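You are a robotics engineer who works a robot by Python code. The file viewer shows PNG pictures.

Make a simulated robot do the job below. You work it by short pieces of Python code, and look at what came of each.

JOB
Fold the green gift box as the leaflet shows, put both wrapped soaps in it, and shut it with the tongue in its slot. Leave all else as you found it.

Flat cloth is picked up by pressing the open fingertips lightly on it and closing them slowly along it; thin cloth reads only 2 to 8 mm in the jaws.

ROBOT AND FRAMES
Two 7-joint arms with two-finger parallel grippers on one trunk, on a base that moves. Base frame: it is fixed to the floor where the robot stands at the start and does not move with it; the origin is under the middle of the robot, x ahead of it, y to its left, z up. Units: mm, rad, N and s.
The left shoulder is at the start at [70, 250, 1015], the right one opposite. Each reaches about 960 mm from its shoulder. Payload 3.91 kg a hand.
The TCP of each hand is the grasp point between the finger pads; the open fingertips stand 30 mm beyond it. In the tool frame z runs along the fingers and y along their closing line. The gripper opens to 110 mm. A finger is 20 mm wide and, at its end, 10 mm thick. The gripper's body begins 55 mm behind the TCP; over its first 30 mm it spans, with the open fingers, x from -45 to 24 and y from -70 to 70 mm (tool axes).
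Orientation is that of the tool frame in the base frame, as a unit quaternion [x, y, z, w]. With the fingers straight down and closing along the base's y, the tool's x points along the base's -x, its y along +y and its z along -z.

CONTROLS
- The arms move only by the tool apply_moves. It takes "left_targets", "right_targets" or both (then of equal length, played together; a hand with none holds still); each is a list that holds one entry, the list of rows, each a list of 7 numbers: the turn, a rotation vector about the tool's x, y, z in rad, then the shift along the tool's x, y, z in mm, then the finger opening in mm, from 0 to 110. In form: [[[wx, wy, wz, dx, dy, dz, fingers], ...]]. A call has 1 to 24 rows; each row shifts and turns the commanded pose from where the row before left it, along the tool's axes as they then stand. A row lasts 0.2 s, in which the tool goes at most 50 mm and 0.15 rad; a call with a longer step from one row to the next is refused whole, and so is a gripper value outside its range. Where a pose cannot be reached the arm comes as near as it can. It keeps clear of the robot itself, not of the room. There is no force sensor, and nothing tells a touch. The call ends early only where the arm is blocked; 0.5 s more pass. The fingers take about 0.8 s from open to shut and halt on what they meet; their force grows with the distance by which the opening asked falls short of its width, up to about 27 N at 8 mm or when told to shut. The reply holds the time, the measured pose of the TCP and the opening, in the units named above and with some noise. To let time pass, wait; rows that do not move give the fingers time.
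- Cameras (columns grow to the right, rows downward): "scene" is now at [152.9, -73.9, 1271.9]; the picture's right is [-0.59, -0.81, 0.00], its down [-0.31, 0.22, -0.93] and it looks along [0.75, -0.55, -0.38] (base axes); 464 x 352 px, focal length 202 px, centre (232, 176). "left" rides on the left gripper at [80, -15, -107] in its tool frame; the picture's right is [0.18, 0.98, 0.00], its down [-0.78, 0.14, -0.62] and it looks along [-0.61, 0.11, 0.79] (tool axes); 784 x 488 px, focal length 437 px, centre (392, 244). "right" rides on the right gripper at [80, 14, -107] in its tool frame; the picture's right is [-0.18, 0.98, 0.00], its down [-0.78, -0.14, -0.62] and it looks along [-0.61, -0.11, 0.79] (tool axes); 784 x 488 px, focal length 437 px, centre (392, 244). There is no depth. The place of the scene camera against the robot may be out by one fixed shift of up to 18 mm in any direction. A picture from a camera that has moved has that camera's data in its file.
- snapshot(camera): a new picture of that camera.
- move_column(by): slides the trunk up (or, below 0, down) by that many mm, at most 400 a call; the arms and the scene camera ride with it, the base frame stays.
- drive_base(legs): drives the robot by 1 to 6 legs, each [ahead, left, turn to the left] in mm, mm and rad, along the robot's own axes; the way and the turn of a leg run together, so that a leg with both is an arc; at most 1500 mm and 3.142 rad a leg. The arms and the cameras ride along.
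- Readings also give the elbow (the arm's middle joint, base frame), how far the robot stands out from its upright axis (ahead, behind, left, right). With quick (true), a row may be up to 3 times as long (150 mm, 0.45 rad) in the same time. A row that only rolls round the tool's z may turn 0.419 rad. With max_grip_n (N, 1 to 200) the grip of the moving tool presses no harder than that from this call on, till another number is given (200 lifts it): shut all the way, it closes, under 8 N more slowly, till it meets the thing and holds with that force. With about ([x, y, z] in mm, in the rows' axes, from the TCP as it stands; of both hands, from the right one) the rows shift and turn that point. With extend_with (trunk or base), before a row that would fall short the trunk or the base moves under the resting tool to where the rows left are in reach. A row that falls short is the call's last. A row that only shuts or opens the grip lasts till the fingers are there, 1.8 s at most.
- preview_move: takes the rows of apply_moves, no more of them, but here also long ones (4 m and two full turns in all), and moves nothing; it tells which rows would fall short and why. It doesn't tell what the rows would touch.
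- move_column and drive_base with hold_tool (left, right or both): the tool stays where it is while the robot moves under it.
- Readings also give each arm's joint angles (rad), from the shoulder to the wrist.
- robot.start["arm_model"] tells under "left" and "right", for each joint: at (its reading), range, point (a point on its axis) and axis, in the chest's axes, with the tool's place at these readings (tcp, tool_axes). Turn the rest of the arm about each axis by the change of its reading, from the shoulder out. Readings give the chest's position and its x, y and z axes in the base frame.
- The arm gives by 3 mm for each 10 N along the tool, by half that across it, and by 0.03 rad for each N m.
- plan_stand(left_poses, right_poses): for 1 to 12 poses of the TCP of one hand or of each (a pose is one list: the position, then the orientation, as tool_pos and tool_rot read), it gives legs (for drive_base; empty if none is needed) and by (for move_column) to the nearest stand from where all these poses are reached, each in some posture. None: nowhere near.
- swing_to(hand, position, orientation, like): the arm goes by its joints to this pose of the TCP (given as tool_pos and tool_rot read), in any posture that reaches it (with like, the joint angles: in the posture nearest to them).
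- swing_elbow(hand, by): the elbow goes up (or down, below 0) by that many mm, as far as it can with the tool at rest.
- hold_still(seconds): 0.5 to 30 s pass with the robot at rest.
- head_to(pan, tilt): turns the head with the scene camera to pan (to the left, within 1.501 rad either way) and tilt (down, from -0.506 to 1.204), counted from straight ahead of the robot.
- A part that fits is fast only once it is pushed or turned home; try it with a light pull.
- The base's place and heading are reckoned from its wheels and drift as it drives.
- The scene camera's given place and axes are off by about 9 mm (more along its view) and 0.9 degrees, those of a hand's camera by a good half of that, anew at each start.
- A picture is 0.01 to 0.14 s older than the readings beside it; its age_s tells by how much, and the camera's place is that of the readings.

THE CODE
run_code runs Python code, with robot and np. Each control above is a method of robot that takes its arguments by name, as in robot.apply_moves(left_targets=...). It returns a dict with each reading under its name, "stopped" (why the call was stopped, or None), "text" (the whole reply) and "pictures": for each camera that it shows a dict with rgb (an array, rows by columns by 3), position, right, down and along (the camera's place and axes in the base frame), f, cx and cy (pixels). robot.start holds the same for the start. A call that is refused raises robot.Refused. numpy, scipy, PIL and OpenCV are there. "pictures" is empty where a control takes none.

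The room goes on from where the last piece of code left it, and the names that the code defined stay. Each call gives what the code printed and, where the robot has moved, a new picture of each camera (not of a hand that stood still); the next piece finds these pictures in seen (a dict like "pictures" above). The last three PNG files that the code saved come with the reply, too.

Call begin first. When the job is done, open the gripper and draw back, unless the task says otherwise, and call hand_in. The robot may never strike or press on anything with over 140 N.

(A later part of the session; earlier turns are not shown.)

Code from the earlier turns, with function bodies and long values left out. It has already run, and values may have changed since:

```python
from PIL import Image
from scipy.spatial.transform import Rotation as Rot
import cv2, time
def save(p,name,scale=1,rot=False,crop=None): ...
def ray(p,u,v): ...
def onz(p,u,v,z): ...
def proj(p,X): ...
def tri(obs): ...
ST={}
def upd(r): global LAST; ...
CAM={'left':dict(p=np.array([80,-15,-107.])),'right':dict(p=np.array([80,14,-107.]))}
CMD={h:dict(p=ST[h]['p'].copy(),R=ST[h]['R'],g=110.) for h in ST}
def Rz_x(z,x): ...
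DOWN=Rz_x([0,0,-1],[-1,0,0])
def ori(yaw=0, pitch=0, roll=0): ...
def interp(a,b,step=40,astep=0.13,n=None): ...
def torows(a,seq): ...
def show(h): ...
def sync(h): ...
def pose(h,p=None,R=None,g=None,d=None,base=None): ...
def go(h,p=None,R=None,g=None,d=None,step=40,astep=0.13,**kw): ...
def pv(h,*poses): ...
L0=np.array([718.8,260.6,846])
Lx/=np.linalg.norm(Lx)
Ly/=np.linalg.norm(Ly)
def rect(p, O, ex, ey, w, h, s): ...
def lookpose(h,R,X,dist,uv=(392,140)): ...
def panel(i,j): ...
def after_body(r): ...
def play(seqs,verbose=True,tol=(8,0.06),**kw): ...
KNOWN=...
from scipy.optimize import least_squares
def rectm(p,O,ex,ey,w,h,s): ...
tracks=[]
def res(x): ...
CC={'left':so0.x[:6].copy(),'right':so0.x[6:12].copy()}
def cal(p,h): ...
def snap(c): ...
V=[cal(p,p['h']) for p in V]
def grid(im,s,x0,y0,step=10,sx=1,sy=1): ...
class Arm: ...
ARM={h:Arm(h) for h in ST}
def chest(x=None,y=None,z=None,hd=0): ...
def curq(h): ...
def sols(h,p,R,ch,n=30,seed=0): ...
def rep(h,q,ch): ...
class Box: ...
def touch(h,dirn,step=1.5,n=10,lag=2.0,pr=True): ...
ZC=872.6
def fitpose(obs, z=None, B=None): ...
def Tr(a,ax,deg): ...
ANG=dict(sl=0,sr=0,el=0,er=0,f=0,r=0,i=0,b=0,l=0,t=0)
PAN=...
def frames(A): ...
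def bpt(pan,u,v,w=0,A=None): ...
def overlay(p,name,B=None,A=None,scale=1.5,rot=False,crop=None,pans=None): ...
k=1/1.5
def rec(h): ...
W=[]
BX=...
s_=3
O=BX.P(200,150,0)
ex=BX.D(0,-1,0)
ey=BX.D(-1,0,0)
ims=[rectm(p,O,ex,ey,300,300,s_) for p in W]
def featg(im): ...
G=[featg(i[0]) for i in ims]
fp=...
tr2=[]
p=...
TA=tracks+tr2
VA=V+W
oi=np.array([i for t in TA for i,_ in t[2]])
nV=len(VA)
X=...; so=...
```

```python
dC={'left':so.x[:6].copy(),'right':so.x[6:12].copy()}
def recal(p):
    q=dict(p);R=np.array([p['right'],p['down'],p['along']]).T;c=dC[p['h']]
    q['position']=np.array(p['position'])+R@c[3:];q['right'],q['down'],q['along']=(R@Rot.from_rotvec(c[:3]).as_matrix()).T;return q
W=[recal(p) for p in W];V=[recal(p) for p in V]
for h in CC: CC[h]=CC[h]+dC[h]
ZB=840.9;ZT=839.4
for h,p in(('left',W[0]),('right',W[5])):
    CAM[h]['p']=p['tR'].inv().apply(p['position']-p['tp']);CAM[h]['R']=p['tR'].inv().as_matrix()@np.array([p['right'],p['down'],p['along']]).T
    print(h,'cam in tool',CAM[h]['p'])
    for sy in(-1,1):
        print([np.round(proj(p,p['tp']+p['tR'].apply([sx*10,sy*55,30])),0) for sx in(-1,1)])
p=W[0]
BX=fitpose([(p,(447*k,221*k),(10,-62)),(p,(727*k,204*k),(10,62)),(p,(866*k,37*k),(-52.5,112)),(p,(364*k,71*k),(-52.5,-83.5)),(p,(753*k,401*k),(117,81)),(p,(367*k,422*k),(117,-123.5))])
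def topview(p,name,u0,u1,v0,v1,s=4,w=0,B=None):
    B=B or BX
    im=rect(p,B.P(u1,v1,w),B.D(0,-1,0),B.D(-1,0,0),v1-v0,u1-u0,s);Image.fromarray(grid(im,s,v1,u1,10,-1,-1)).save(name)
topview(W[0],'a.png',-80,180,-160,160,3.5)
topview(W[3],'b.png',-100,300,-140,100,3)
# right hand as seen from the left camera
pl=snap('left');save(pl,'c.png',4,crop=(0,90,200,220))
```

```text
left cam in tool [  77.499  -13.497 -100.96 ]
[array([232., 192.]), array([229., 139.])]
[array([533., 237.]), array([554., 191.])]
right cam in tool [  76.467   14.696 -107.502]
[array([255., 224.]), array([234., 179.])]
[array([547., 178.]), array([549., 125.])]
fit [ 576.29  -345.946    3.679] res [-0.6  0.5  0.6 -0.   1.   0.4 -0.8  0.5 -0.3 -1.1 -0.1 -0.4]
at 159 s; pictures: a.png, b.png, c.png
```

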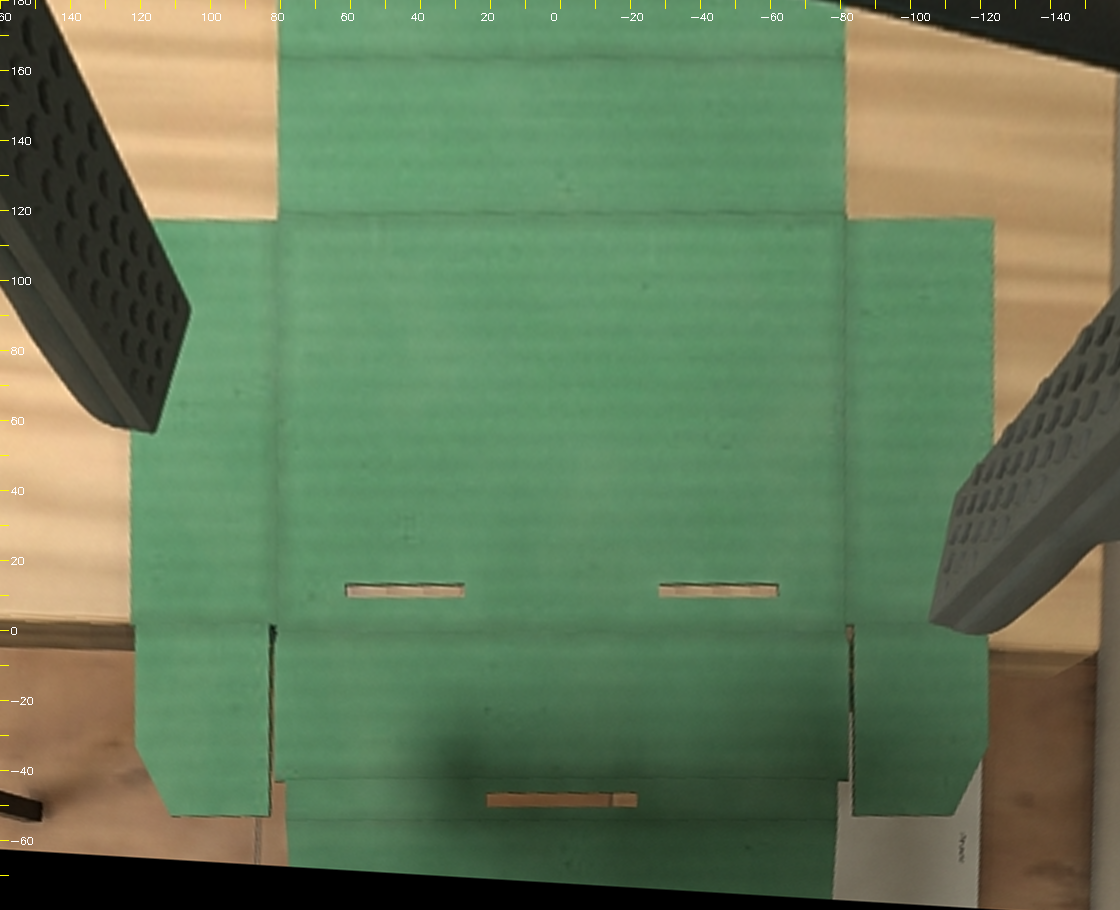

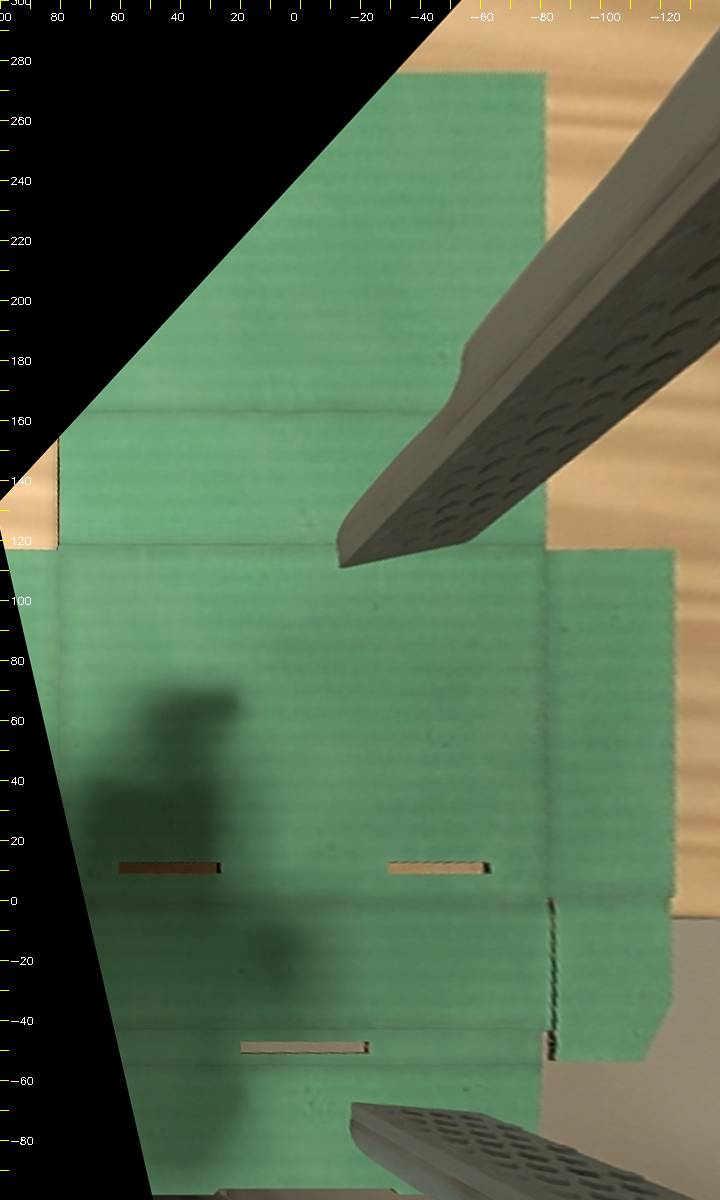

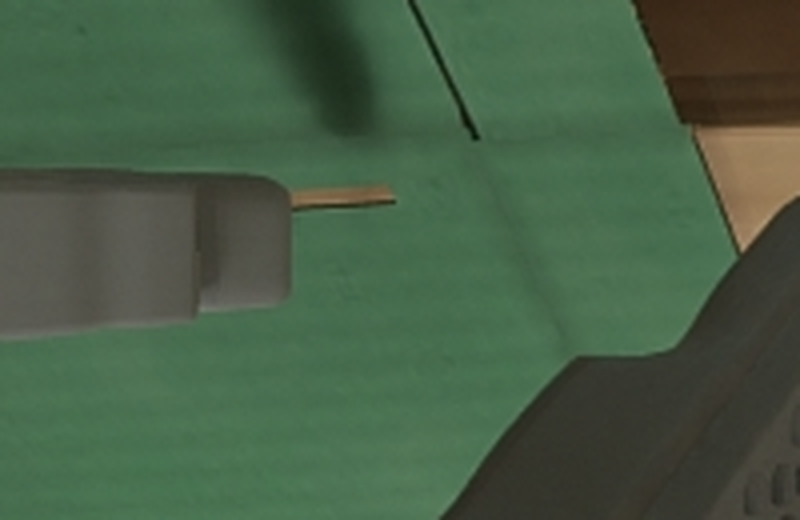

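```python
from scipy.spatial import cKDTree
def toolpt(p,u,v,x=10):
    o,d=ray(p,u,v);o=p['tR'].inv().apply(o-p['tp']);d=p['tR'].inv().apply(d);return o+d*(x-o[0])/d[0]
print([np.round(toolpt(W[0],*uv),1).tolist() for uv in[(231,141),(205,138),(168,178),(143,181),(100,225),(50,287)]])
def boxpts(x0,x1,y0,y1,z0,z1,st):
    g=[np.linspace(a,b,max(2,int(np.ceil((b-a)/st))+1)) for a,b in((x0,x1),(y0,y1),(z0,z1))]
    P=np.stack(np.meshgrid(*g),-1).reshape(-1,3)
    m=(P[:,0]==x0)|(P[:,0]==x1)|(P[:,1]==y0)|(P[:,1]==y1)|(P[:,2]==z0)|(P[:,2]==z1);return P[m]
rg=np.random.default_rng(0);SP=rg.normal(size=(250,3));SP/=np.linalg.norm(SP,axis=1)[:,None]
def handpts(h,g,parts='fb'):
    out=[]
    if 'f' in parts:
        f=np.r_[boxpts(-10,10,g/2,g/2+10,12,31,4),boxpts(-11,11,g/2,g/2+17,-55,12,5)];out+=[f,f*[1,-1,1]]
    if 'b' in parts:
        out+=[boxpts(-45,24,-72,72,-85,-55,8),boxpts(-45,35,-75,75,-115,-85,10),SP*30+[85,-15 if h=='left' else 15,-115],SP*48+[0,0,-135],SP*62+[0,0,-190],SP*15+[55,0,-125]]
    return np.concatenate(out)
def hp(h,c,parts='fb'): return c['p']+c['R'].apply(handpts(h,c['g'],parts))
def armpts(h,q,ch=None):
    x,R,P,A=ARM[h].fk(q,ch or chest());return np.concatenate([SP[:80]*60+P[3]+(P[5]-P[3])*t for t in np.linspace(0,0.9,7)]+[SP[:80]*75+P[3]])
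LEAF=np.array([L0+np.array([0,0,-4])+Lx*a+Ly*b for a in np.arange(0,425,8) for b in np.arange(0,320,8)]);LT=cKDTree(LEAF)
TF=Box([582.5,-498,ZT],2.1)
def tabledist(P):
    L=TF.L(P);d=np.maximum(np.maximum([0,0,-30]-L,L-[505,790,0]),0);dd=np.linalg.norm(d,axis=1)
    ins=dd==0;dd[ins]=np.maximum(L[ins,2],-L[ins,0]);return dd.min()
def panelpts(k,A=None,B=None,st=4):
    from matplotlib.path import Path
    pl=np.array(PAN[k][0],float);lo,hi_=pl.min(0),pl.max(0)
    g=np.stack(np.meshgrid(np.linspace(lo[0],hi_[0],int((hi_[0]-lo[0])/st)+2),np.linspace(lo[1],hi_[1],int((hi_[1]-lo[1])/st)+2)),-1).reshape(-1,2)
    g=g[[cv2.pointPolygonTest(pl.astype(np.float32),(float(a),float(b)),True)>-0.1 for a,b in g]]
    F=frames(A or ANG)[k];return (B or BX).P((F@np.c_[g,np.zeros(len(g)),np.ones(len(g))].T).T[:,:3])
def check(h,seq,other=None,q=None,every=1,oq=None,ch=None):
    o='left' if h=='right' else 'right';oc=other or CMD[o];ch=ch or chest()
    OT=cKDTree(np.r_[hp(o,oc),armpts(o,curq(o) if oq is None else oq,ch)]);q=curq(h) if q is None else q
    res_=[]
    for i,c in enumerate(seq):
        q,e=ARM[h].ik(c['p'],c['R'],q,ch)
        if i%every and i!=len(seq)-1: continue
        P=hp(h,c);PA=np.r_[P,armpts(h,q,ch)]
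        res_.append([e*100,-ARM[h].margin(q),-OT.query(PA)[0].min(),-LT.query(PA)[0].min(),-tabledist(PA),-(PA[:,1]+990-PA[:,0]*0.037).min(),-(1095-PA[:,0]-(PA[:,1]+400)*0.037+10).min()])
    m=np.array(res_).max(0)
    print(f'{h}: ikerr {m[0]:.1f} margin {-m[1]:.2f} other {-m[2]:.0f} leaflet {-m[3]:.0f} table {-m[4]:.0f} rwall {-m[5]:.0f} bwall {-m[6]:.0f} end',rep(h,q,ch))
    return q
def path(h,*poses,start=None,step=40,astep=0.13):
    a=start or CMD[h];s=[]
    for b in poses: s+=interp(a,b,step,astep);a=b
    return s
def mk(p,R,g): return dict(p=np.array(p,float),R=R,g=float(g))
def sidepose(s,th,g=4,u=-47,r=28):
    # s=+1 left, -1 right; fork on the ear, wall angle th
    t=np.radians(th);rad=np.array([0,s*np.cos(t),np.sin(t)])
    return mk(BX.P(np.array([u,81*s,-0.75])+r*rad),BX.R*Rz_x([1,0,0],rad),g)
def holdpose(u,v,yaw,pitch,g=70,press=2.5,up=0):
    R=ori(BX.yaw+yaw,pitch);t=np.radians(abs(pitch))
    tip=BX.P(u,v,0);tip[2]=ZC-30-press+up
    return mk(tip-R.apply([10*np.sign(pitch),0,30]),R,g)
HL=holdpose(62,5,-90,20)
qL=check('left',path('left',mk([600,-200,1000],ori(-50,10),70),holdpose(62,5,-90,20,up=60),HL),other=mk([400,-600,1000],DOWN,110))
for q in sols('right',sidepose(-1,0)['p'],sidepose(-1,0)['R'],chest())[:5]:
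    print(rep('right',q,chest()))
    check('right',[sidepose(-1,t) for t in range(0,141,10)],other=HL,q=q,oq=qL)
```

```text
[[10.0, -54.0, 28.6], [10.0, -61.8, 27.8], [10.0, -62.8, 2.0], [10.0, -67.9, -1.2], [10.0, -68.4, -21.1], [10.0, -67.3, -41.1]]
left: ikerr 0.0 margin 0.52 other 46 leaflet 122 table -0 rwall 605 bwall 389 end q=[ 1.52  0.17 -1.71  1.39  1.67 -1.09 -0.35] m=0.57 elbow=[ 482.   62. 1106.] wrist=[ 634. -271. 1050.]
q=[ 0.72  0.98 -1.59  2.21 -0.9  -1.32  0.27] m=0.30 elbow=[ 264. -814.  951.] wrist=[ 347. -470.  840.]
right: ikerr 0.1 margin 0.24 other 45 leaflet 274 table 13 rwall 99 bwall 539 end q=[ 1.12  0.8  -2.    2.24 -0.75 -1.6  -2.1 ] m=0.27 elbow=[ 363. -765.  995.] wrist=[ 344. -421.  858.]
q=[-0.13  0.63 -0.53  2.21 -0.93 -0.73 -0.23] m=0.30 elbow=[  80. -724.  800.] wrist=[ 347. -470.  840.]
right: ikerr 0.1 margin 0.24 other 45 leaflet 274 table 13 rwall 143 bwall 539 end q=[ 0.37  0.81 -1.15  2.24 -0.91 -1.2  -2.48] m=0.27 elbow=[ 219. -770.  863.] wrist=[ 344. -421.  858.]
q=[-0.29  0.25 -0.22  2.21 -0.64 -0.42 -0.8 ] m=0.30 elbow=[   9. -595.  752.] wrist=[ 347. -470.  840.]
right: ikerr 0.0 margin 0.24 other 45 leaflet 274 table 13 rwall 172 bwall 539 end q=[ 0.16  0.71 -0.9   2.24 -0.93 -1.04 -2.61] m=0.27 elbow=[ 167. -744.  823.] wrist=[ 344. -421.  858.]
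q=[-0.31  0.12 -0.13  2.21 -0.37 -0.35 -1.15] m=0.30 elbow=[  -4. -543.  745.] wrist=[ 347. -470.  840.]
right: ikerr 0.0 margin 0.24 other 45 leaflet 274 table 13 rwall 198 bwall 539 end q=[ 0.04  0.63 -0.76  2.24 -0.93 -0.94 -2.7 ] m=0.27 elbow=[ 133. -720.  799.] wrist=[ 344. -421.  858.]
q=[-0.33 -0.04 -0.04  2.21  0.06 -0.32 -1.68] m=0.30 elbow=[ -11. -482.  744.] wrist=[ 347. -470.  840.]
right: ikerr 0.0 margin 0.07 other 45 leaflet 274 table 13 rwall 266 bwall 539 end q=[-0.13  0.43 -0.52  2.24 -0.88 -0.72 -2.93] m=0.07 elbow=[  72. -654.  762.] wrist=[ 344. -421.  858.]
at 159 s; pictures: none, as the robot has not moved
```

```python
def swing(h,c,like=None):
    kw={} if like is None else dict(like=[float(x) for x in like])
    r=upd(robot.swing_to(hand=h,position=[float(x) for x in c['p']],orientation=[float(x) for x in c['R'].as_quat()],**kw))
    CMD[h]['p']=np.array(c['p']);CMD[h]['R']=c['R'];show(h);print(r['stopped'],r[h+'_elbow'],{k:r[k] for k in r if k not in KNOWN})
    if np.linalg.norm(ST[h]['p']-CMD[h]['p'])>6: sync(h)
go('right',[500,-380,1000],ori(0,10))
go('right',[500,-520,1100],ori(0,10))
c=sidepose(-1,0,u=-70,r=110);c['p'][2]=1090
q,e=ARM['right'].ik(c['p'],c['R'],[0.5,0.9,-1.2,2.2,-0.9,-1.2,0.1],chest());print(rep('right',q,chest()),e)
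swing('right',c,q)
```

```text
right p [ 500.6 -378.2 1000.3] err [0.6 1.8 0.3] rerr [-0.003  0.     0.006] g 110.1 q [1.616, 0.733, -1.436, 2.192, -1.625, 1.67, -1.672]
right p [ 500.5 -518.4 1099.8] err [ 0.5  1.6 -0.2] rerr [-0.001  0.     0.006] g 110.1 q [1.772, 1.072, -1.306, 2.155, -1.401, 1.806, -2.018]
q=[ 0.78  1.43 -0.9   2.51 -0.13 -1.11 -0.03] m=0.00 elbow=[ 166. -889. 1082.] wrist=[ 362. -574. 1084.] 0.20670557807619416
Traceback (most recent call last):
  File "code31", line 11, in <module>
    swing('right',c,q)
    ~~~~~^^^^^^^^^^^^^
  File "code31", line 4, in swing
    r=upd(robot.swing_to(hand=h,position=[float(x) for x in c['p']],orientation=[float(x) for x in c['R'].as_quat()],**kw))
          ~~~~~~~~~~~~~~^^^^^^^^^^^^^^^^^^^^^^^^^^^^^^^^^^^^^^^^^^^^^^^^^^^^^^^^^^^^^^^^^^^^^^^^^^^^^^^^^^^^^^^^^^^^^^^^^^
Refused: it found no way there; nothing moved
at 161 s; pictures: scene, right
```

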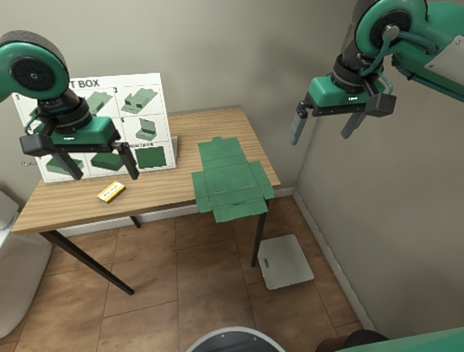

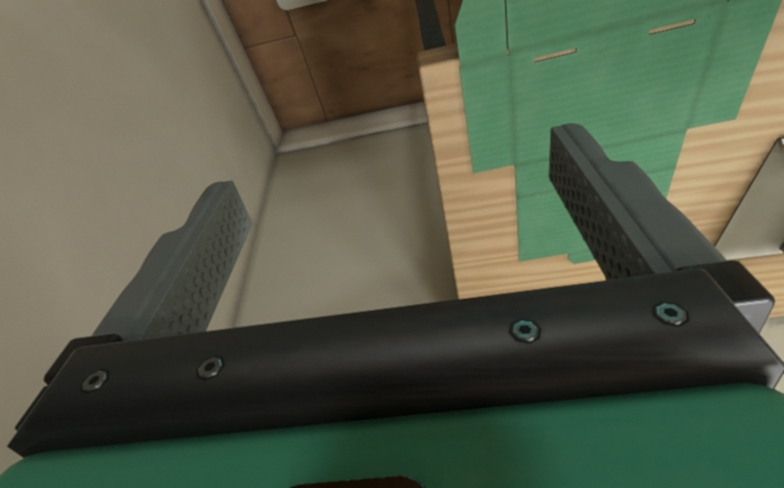

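```python
c=sidepose(-1,0,u=-70,r=110);c['p']=np.array([660,-520,1120.])
q,e=ARM['right'].ik(c['p'],c['R'],[0.9,0.9,-1.2,2.0,-0.5,-1.2,0.1],chest());print(rep('right',q,chest()),e)
swing('right',c,q)
```

```text
q=[ 1.16  1.13 -1.11  2.24  0.02 -1.03 -0.2 ] m=0.28 elbow=[ 283. -846. 1057.] wrist=[ 470. -532. 1120.] 6.70792648902097e-05
right p [ 659.5 -519.4 1120.4] err [-0.5  0.6  0.4] rerr [-0.002  0.004  0.004] g 110.1 q [1.459, 1.168, -1.459, 2.248, -0.009, -1.035, -0.042]
None [282.0, -854.6, 1110.8] {}
at 165 s; pictures: scene, right
```

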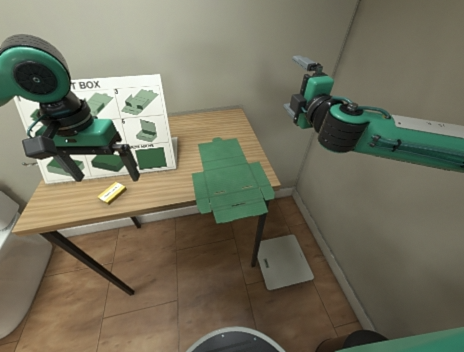

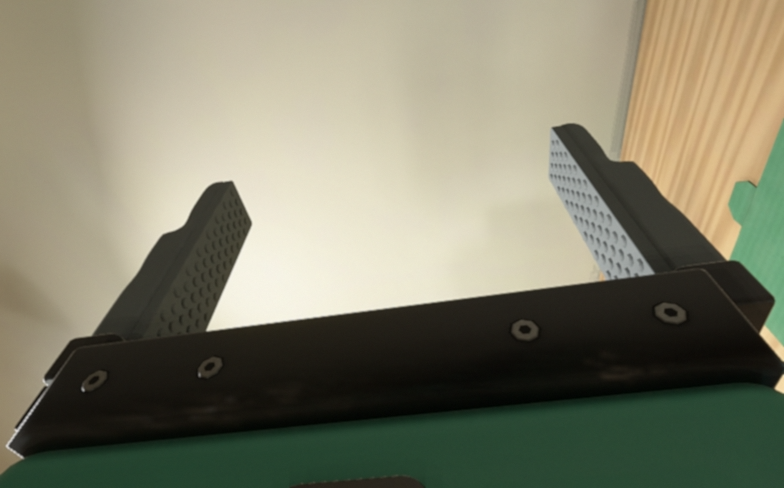

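```python
def run(h,*poses,step=40,astep=0.13,chk=True,**kw):
    s=path(h,*poses,step=step,astep=astep)
    if chk: check(h,s)
    return play({h:s},**kw)
a=sidepose(-1,0,g=30,u=-60,r=120);b=dict(a);b['p']=a['p']+[0,0,90]
s=path('right',b,a);check('right',s);pv('right',b,a)
run('right',b,a,chk=False);print(LAST['right_elbow'])
run('left',mk([600,-200,1000],ori(-50,10),70),holdpose(62,5,-90,20,up=60),holdpose(62,5,-90,20,up=8))
touch('left',[0,0,-1],n=8,lag=2.0)
show('left')
```

```text
right: ikerr 0.0 margin 0.11 other 343 leaflet 383 table 46 rwall 37 bwall 440 end q=[ 0.86  1.22 -1.77  2.21 -0.97 -1.23  0.52] m=0.30 elbow=[ 224. -862. 1025.] wrist=[ 340. -563.  840.]
every row is in reach
right p [ 529.9 -551.6  839.8] err [ 0.6 -1.2 -0.4] rerr [-0.001 -0.003  0.003] g 29.8 q [0.873, 1.227, -1.772, 2.225, -0.976, -1.23, 0.51]
[221.8, -866.2, 1022.3]
left: ikerr 0.0 margin 0.51 other 177 leaflet 125 table 8 rwall 605 bwall 389 end q=[ 1.53  0.17 -1.69  1.39  1.68 -1.11 -0.35] m=0.58 elbow=[ 481.   63. 1108.] wrist=[ 634. -271. 1058.]
left p [ 637.4 -336.7  881.4] err [-0.4 -0.6  1.7] rerr [0.    0.005 0.004] g 70.2 q [1.553, 0.182, -1.712, 1.414, 1.689, -1.093, -0.33]
[ 637.6 -337.4  880.5] 0.6
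[ 637.8 -337.   877.6] -0.8
[ 638.4 -337.   876.2] -0.7
[ 638.  -336.7  875.2] -0.2
[ 637.5 -336.3  873.5] -0.4
[ 637.5 -336.6  873.3] 0.9
[ 637.5 -336.5  873.1] 2.2
left p [ 637.5 -336.5  873.1] err [-0.3 -0.4  3.9] rerr [-0.002  0.002  0.004] g 70.1 q [1.539, 0.182, -1.714, 1.408, 1.677, -1.082, -0.333]
at 175 s; pictures: scene, right, left
```

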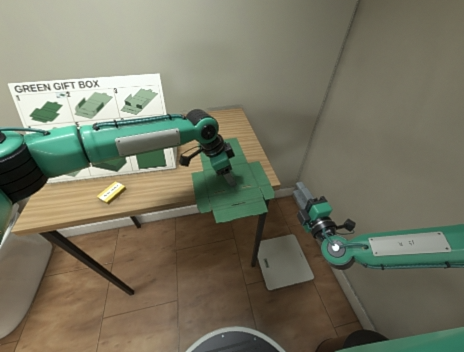

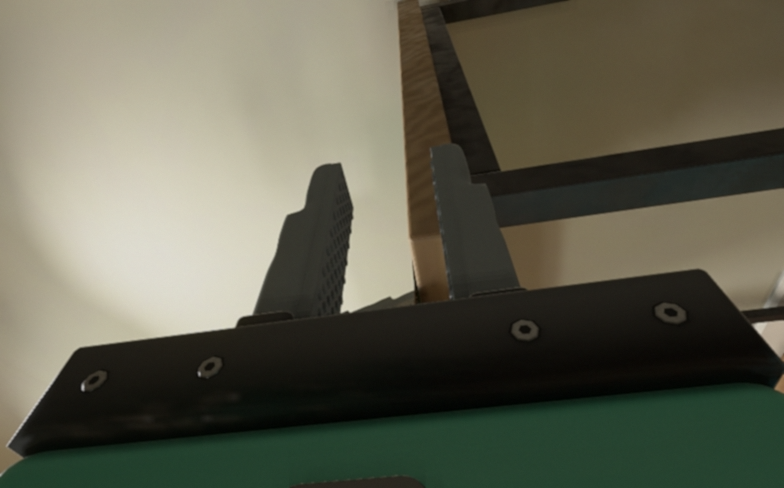

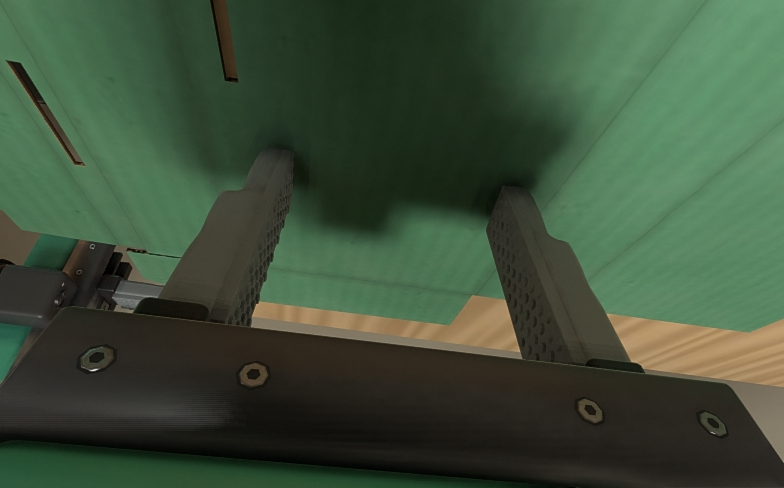

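```python
run('right',sidepose(-1,0,g=30,u=-50,r=60),sidepose(-1,0,g=30,u=-47,r=28),step=15)
overlay(snap('right'),'a.png')
```

```text
right: ikerr 0.1 margin 0.29 other 92 leaflet 319 table 13 rwall 56 bwall 539 end q=[ 0.88  0.97 -1.76  2.22 -0.86 -1.39  0.32] m=0.30 elbow=[ 289. -812.  969.] wrist=[ 347. -470.  840.]
right p [ 534.3 -457.2  840.4] err [-2.1  0.5  0.2] rerr [ 0.001 -0.001  0.003] g 29.8 q [0.862, 0.976, -1.749, 2.227, -0.88, -1.393, 0.312]
at 177 s; pictures: scene, right, a.png
```

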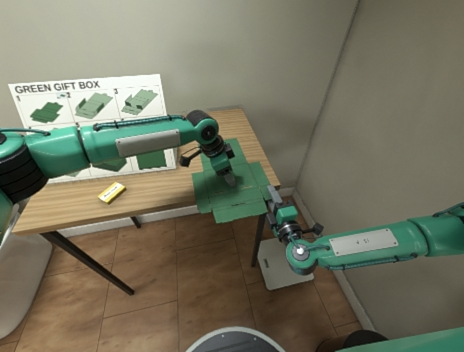

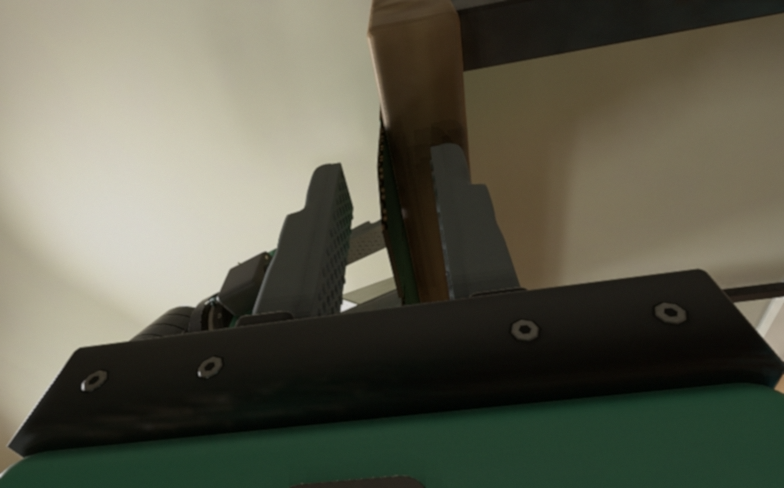

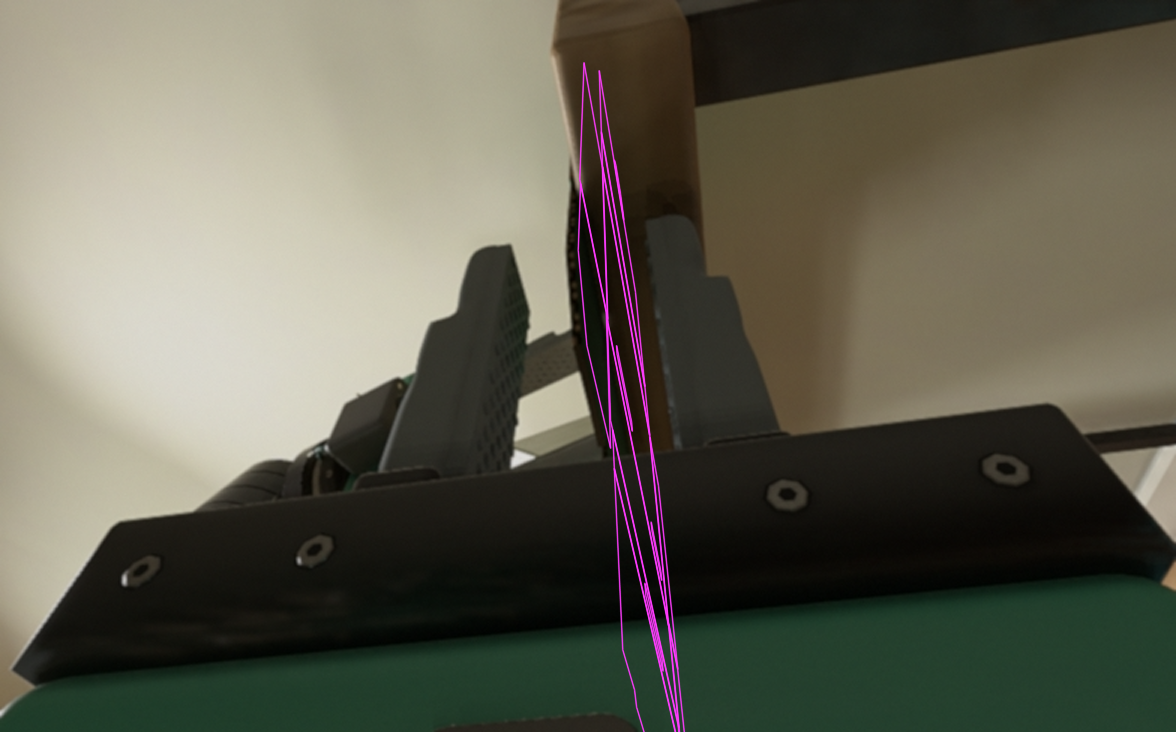

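```python
for h in CC:
    CC[h][3:]+=CAM[h]['R'].T@np.array([0,0,-1.6]);CAM[h]['p']=CAM[h]['p']+[0,0,-1.6]
ZB=842.6;ZT=841.1;BX.o[2]=ZB;TF.o[2]=ZT
run('right',sidepose(-1,0,g=30),chk=False)
play({'right':[sidepose(-1,0,g=4)]})
play({'right':[sidepose(-1,t) for t in range(5,51,5)]})
A=dict(ANG,sr=50)
overlay(snap('right'),'a.png',A=A,pans=['sr','er']);overlay(snap('left'),'b.png',A=A)
```

```text
right p [ 536.2 -456.7  842.2] err [-0.2  1.   0.4] rerr [ 0.001 -0.001  0.003] g 29.8 q [0.864, 0.976, -1.745, 2.231, -0.874, -1.391, 0.309]
right p [ 536.2 -456.4  842.2] err [-0.2  1.3  0.4] rerr [0.    0.    0.002] g 4.0 q [0.864, 0.974, -1.744, 2.231, -0.873, -1.393, 0.307]
right p [ 535.5 -446.5  861.9] err [-0.2  1.3 -1.4] rerr [-0.002  0.001 -0.004] g 4.3 q [1.009, 0.946, -1.869, 2.272, -0.808, -1.475, -0.564]
at 181 s; pictures: scene, right, a.png, b.png
```

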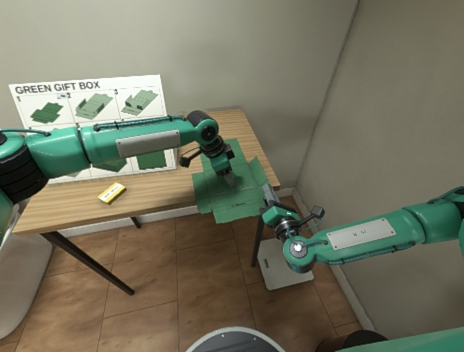

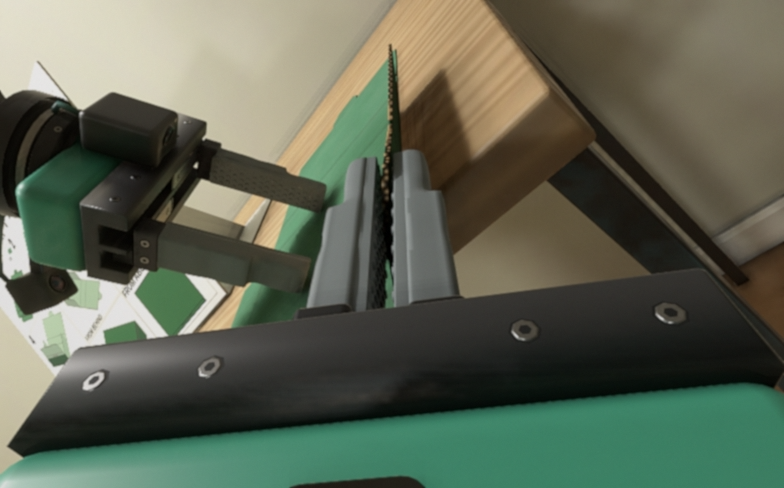

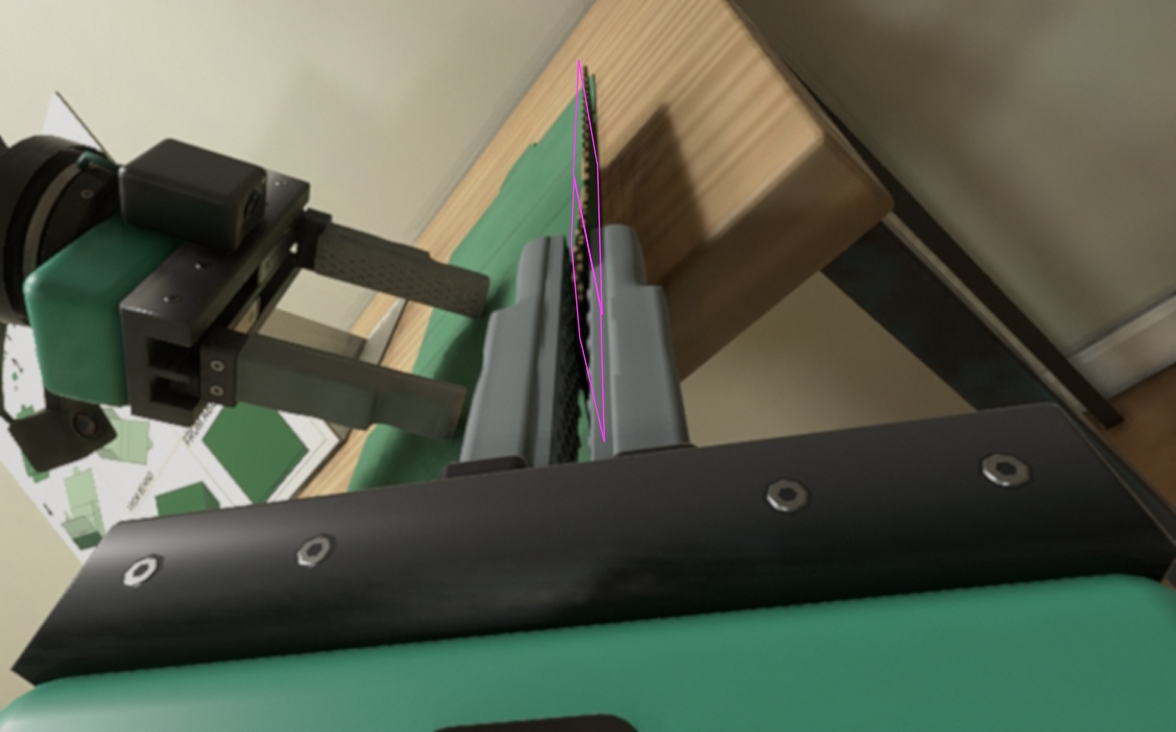

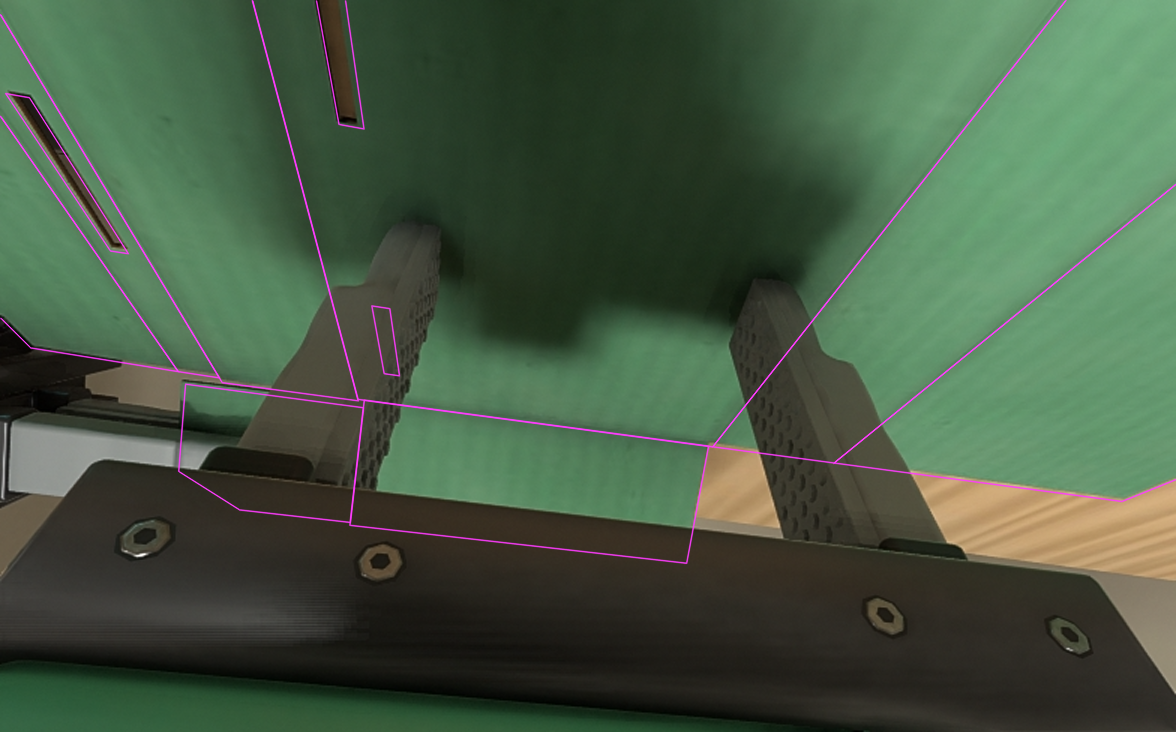

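```python
play({'right':[sidepose(-1,t) for t in range(55,106,5)]})
overlay(snap('right'),'a.png',A=dict(ANG,sr=105),pans=['sr','er','floor'])
play({'right':[sidepose(-1,t,g=g) for t,g in[(102,8),(99,12),(96,18),(93,26),(90,34),(90,44),(90,50),(90,50)]]})
upd(robot.hold_still(seconds=1))
pR=snap('right');overlay(pR,'b.png',A=dict(ANG,sr=90),pans=['sr','er','floor'])
```

```text
right p [ 533.7 -422.2  870.2] err [-0.4  0.4  1.3] rerr [-0.001  0.002 -0.006] g 4.2 q [1.176, 0.833, -2.046, 2.278, -0.73, -1.614, -1.48]
right p [ 535.  -429.8  870. ] err [ 0.4 -0.   0.1] rerr [-0.    -0.     0.001] g 50.4 q [1.143, 0.873, -2.002, 2.286, -0.75, -1.573, -1.236]
at 186 s; pictures: scene, right, a.png, b.png
```

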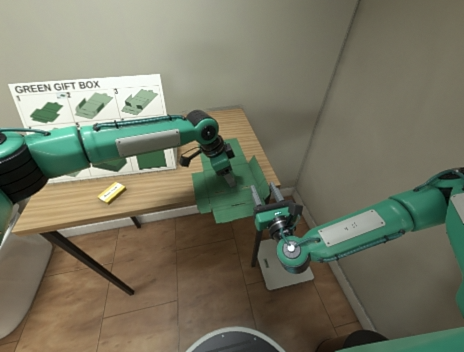

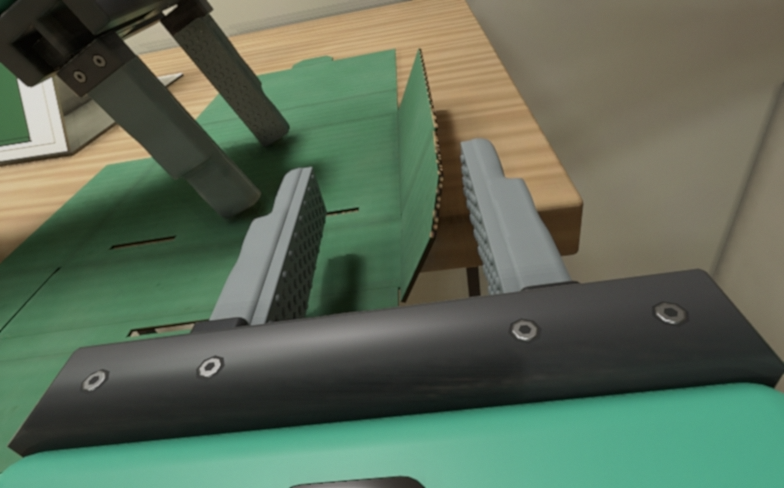

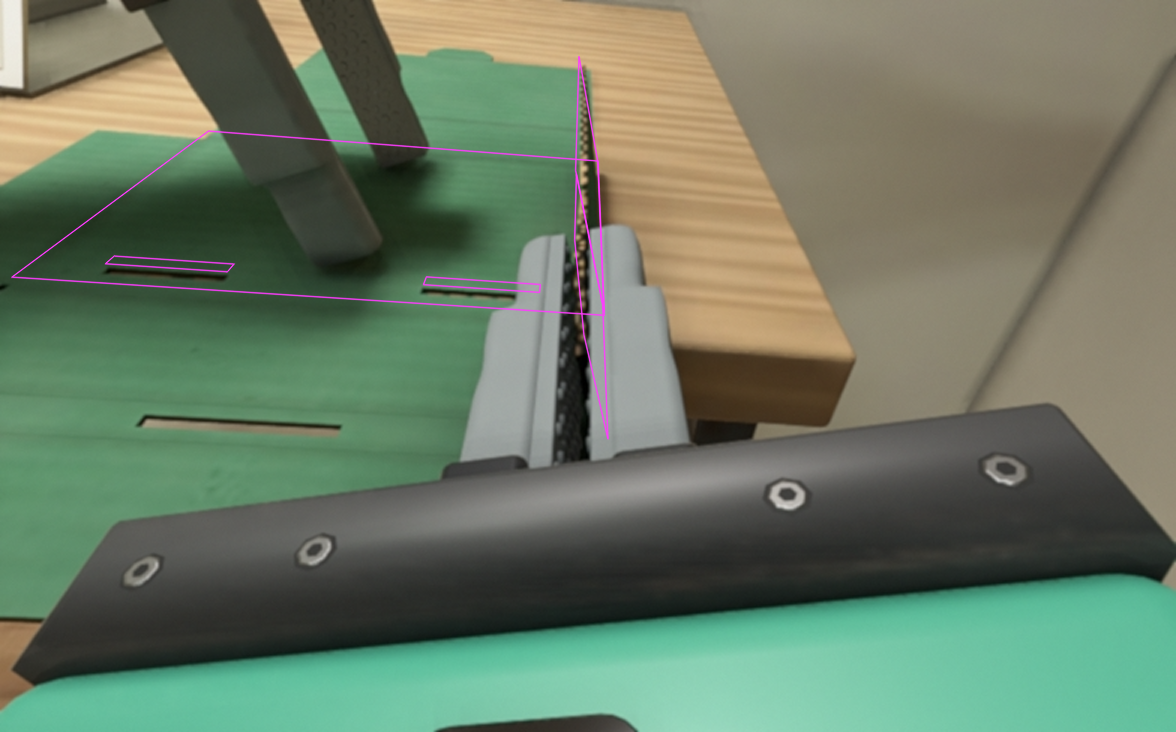

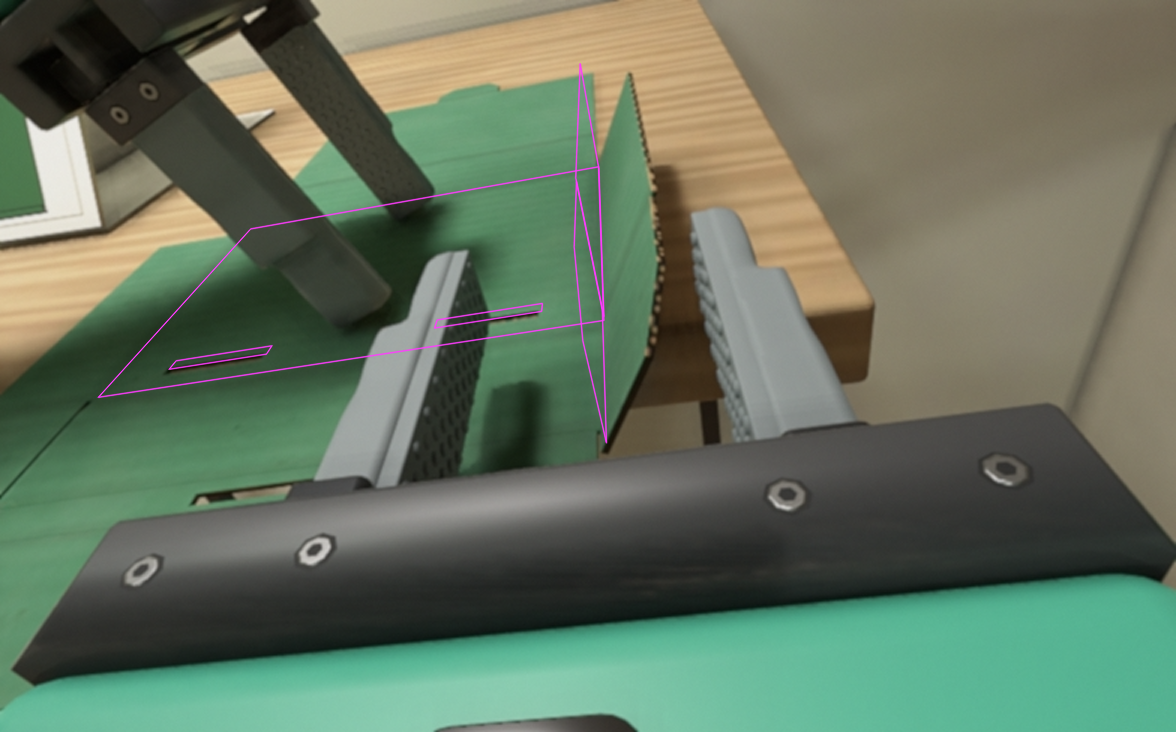

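```python
def fitang(keys,obs,A=None,B=None):
    A=dict(A or ANG);B=B or BX
    def f(x):
        A.update(zip(keys,x));return np.concatenate([proj(p,B.P(bpt(pan,*X,A=A)))-uv for p,uv,pan,X in obs])
    s=least_squares(f,[A[k] for k in keys]);A.update(zip(keys,map(float,s.x)));print({k:round(A[k],1) for k in keys},np.round(s.fun,1));return A
fitang(['sr','er'],[(pR,(630*k,74*k),'sr',(117,-123.5,-0.7)),(pR,(661*k,258*k),'er',(-33,-122.5,-0.7)),(pR,(651*k,355*k),'er',(-52.5,-112,-0.7))],dict(ANG,sr=70))
play({'right':[sidepose(-1,t,g=g) for t,g in[(85,40),(80,30),(80,20),(80,10),(80,4)]]})
play({'right':[sidepose(-1,t) for t in list(range(86,129,6))+[128,128]]})
overlay(snap('right'),'a.png',A=dict(ANG,sr=128),pans=['sr','er','floor'])
play({'right':[sidepose(-1,t,g=g) for t,g in[(122,4),(116,4),(110,4),(104,8),(99,14),(94,20),(90,28),(90,36),(90,44),(90,44)]]})
upd(robot.hold_still(seconds=2))
pR=snap('right');overlay(pR,'b.png',A=dict(ANG,sr=90),pans=['sr','er','floor'])
```

```text
{'sr': 63.3, 'er': 1.0} [ 0.8 -5.1  2.2 -5.   1.5 -8.2]
right p [ 533.8 -434.5  869.3] err [-1.1  0.1 -0.1] rerr [0.001 0.003 0.001] g 3.4 q [1.105, 0.897, -1.958, 2.288, -0.761, -1.539, -1.075]
right p [ 532.9 -413.5  864. ] err [-0.6 -0.9  0.1] rerr [ 0.001 -0.001 -0.001] g 3.6 q [1.222, 0.782, -2.11, 2.262, -0.709, -1.662, -1.85]
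right p [ 533.7 -430.8  869.8] err [-0.9 -1.  -0.1] rerr [ 0.002 -0.003  0.005] g 43.8 q [1.114, 0.885, -1.967, 2.288, -0.761, -1.553, -1.251]
at 196 s; pictures: scene, right, a.png, b.png
```

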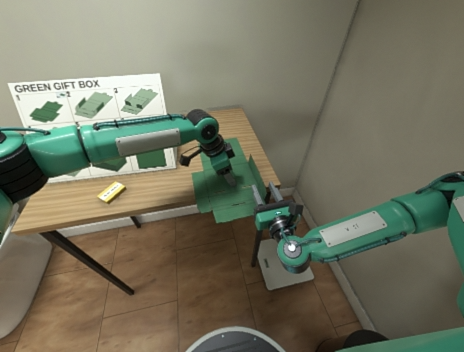

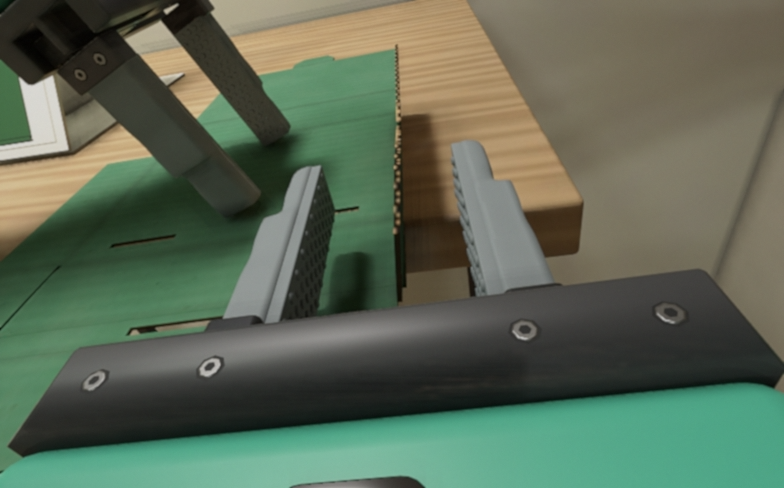

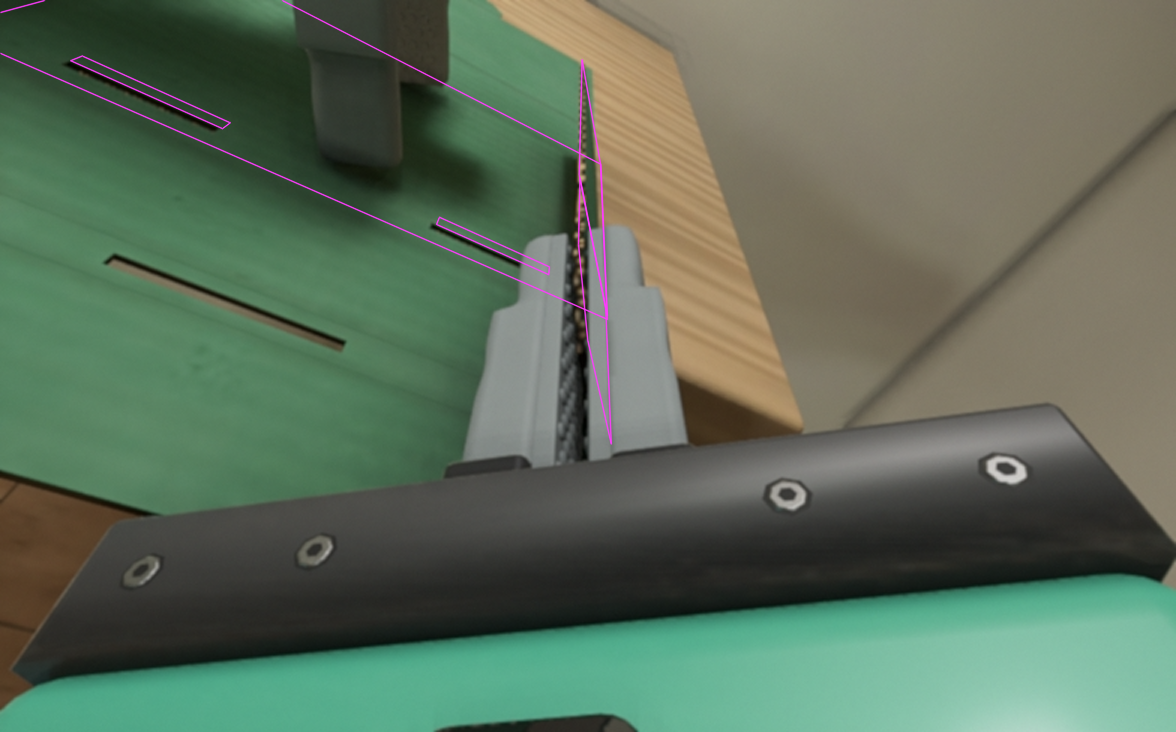

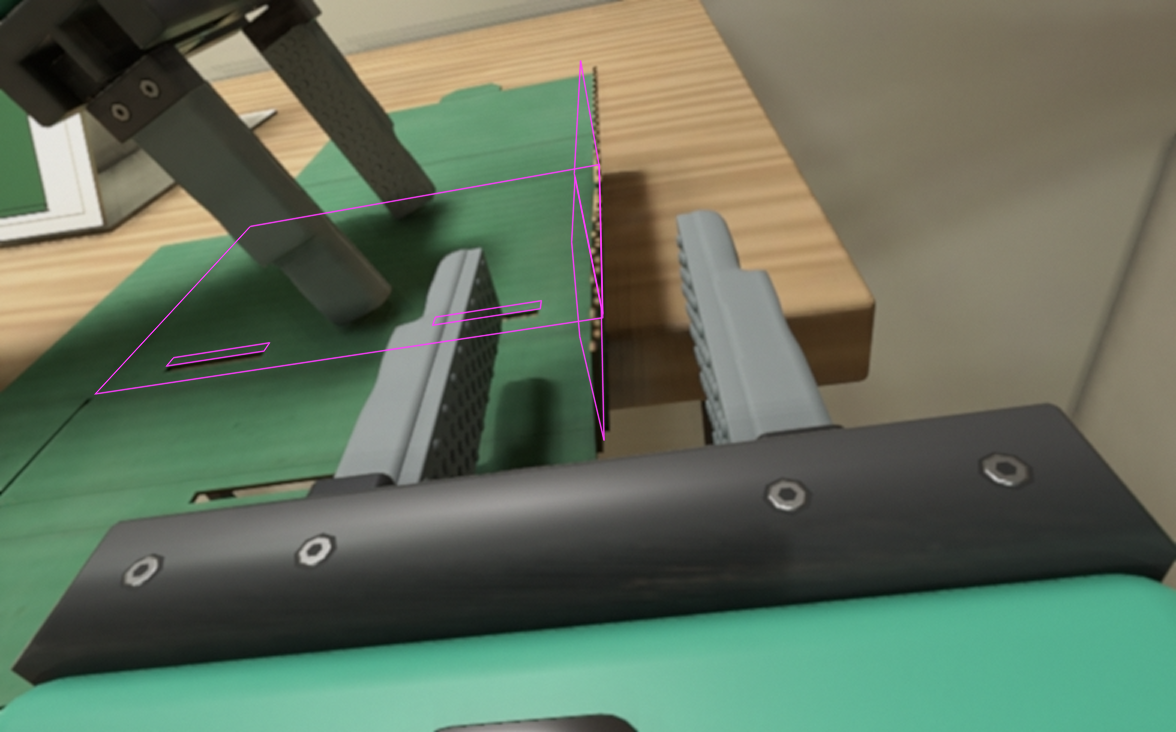

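```python
fitang(['sr','er'],[(pR,(595*k,68*k),'sr',(117,-123.5,-0.7)),(pR,(594*k,350*k),'er',(-52.5,-112,-0.7))],dict(ANG,sr=80))
def sidefold(h,s,top,start=90):
    play({h:[sidepose(s,start,g=g) for g in(20,4)]},verbose=False)
    play({h:[sidepose(s,t) for t in list(np.arange(start+6,top,6))+[top,top]]})
    play({h:[sidepose(s,t,g=g) for t,g in[(top-6,4),(top-12,4),(top-18,4),(top-24,4),(top-30,8),(99,14),(94,20),(90,28),(90,36),(90,44),(90,44)]]})
    upd(robot.hold_still(seconds=2))
sidefold('right',-1,134)
pR=snap('right');overlay(pR,'b.png',A=dict(ANG,sr=90),pans=['sr','er','floor'])
```

```text
{'sr': 83.5, 'er': 1.5} [ -0.8  -6.5  -0.5 -10.6]
right p [ 532.4 -411.9  862.9] err [-0.9 -1.5  0.9] rerr [0.002 0.001 0.003] g 4.4 q [1.229, 0.773, -2.122, 2.26, -0.707, -1.665, -1.944]
right p [ 535.  -430.8  869. ] err [ 0.4 -1.  -0.9] rerr [-0.     0.001 -0.002] g 44.4 q [1.114, 0.887, -1.969, 2.288, -0.757, -1.553, -1.251]
at 203 s; pictures: scene, right, b.png
```

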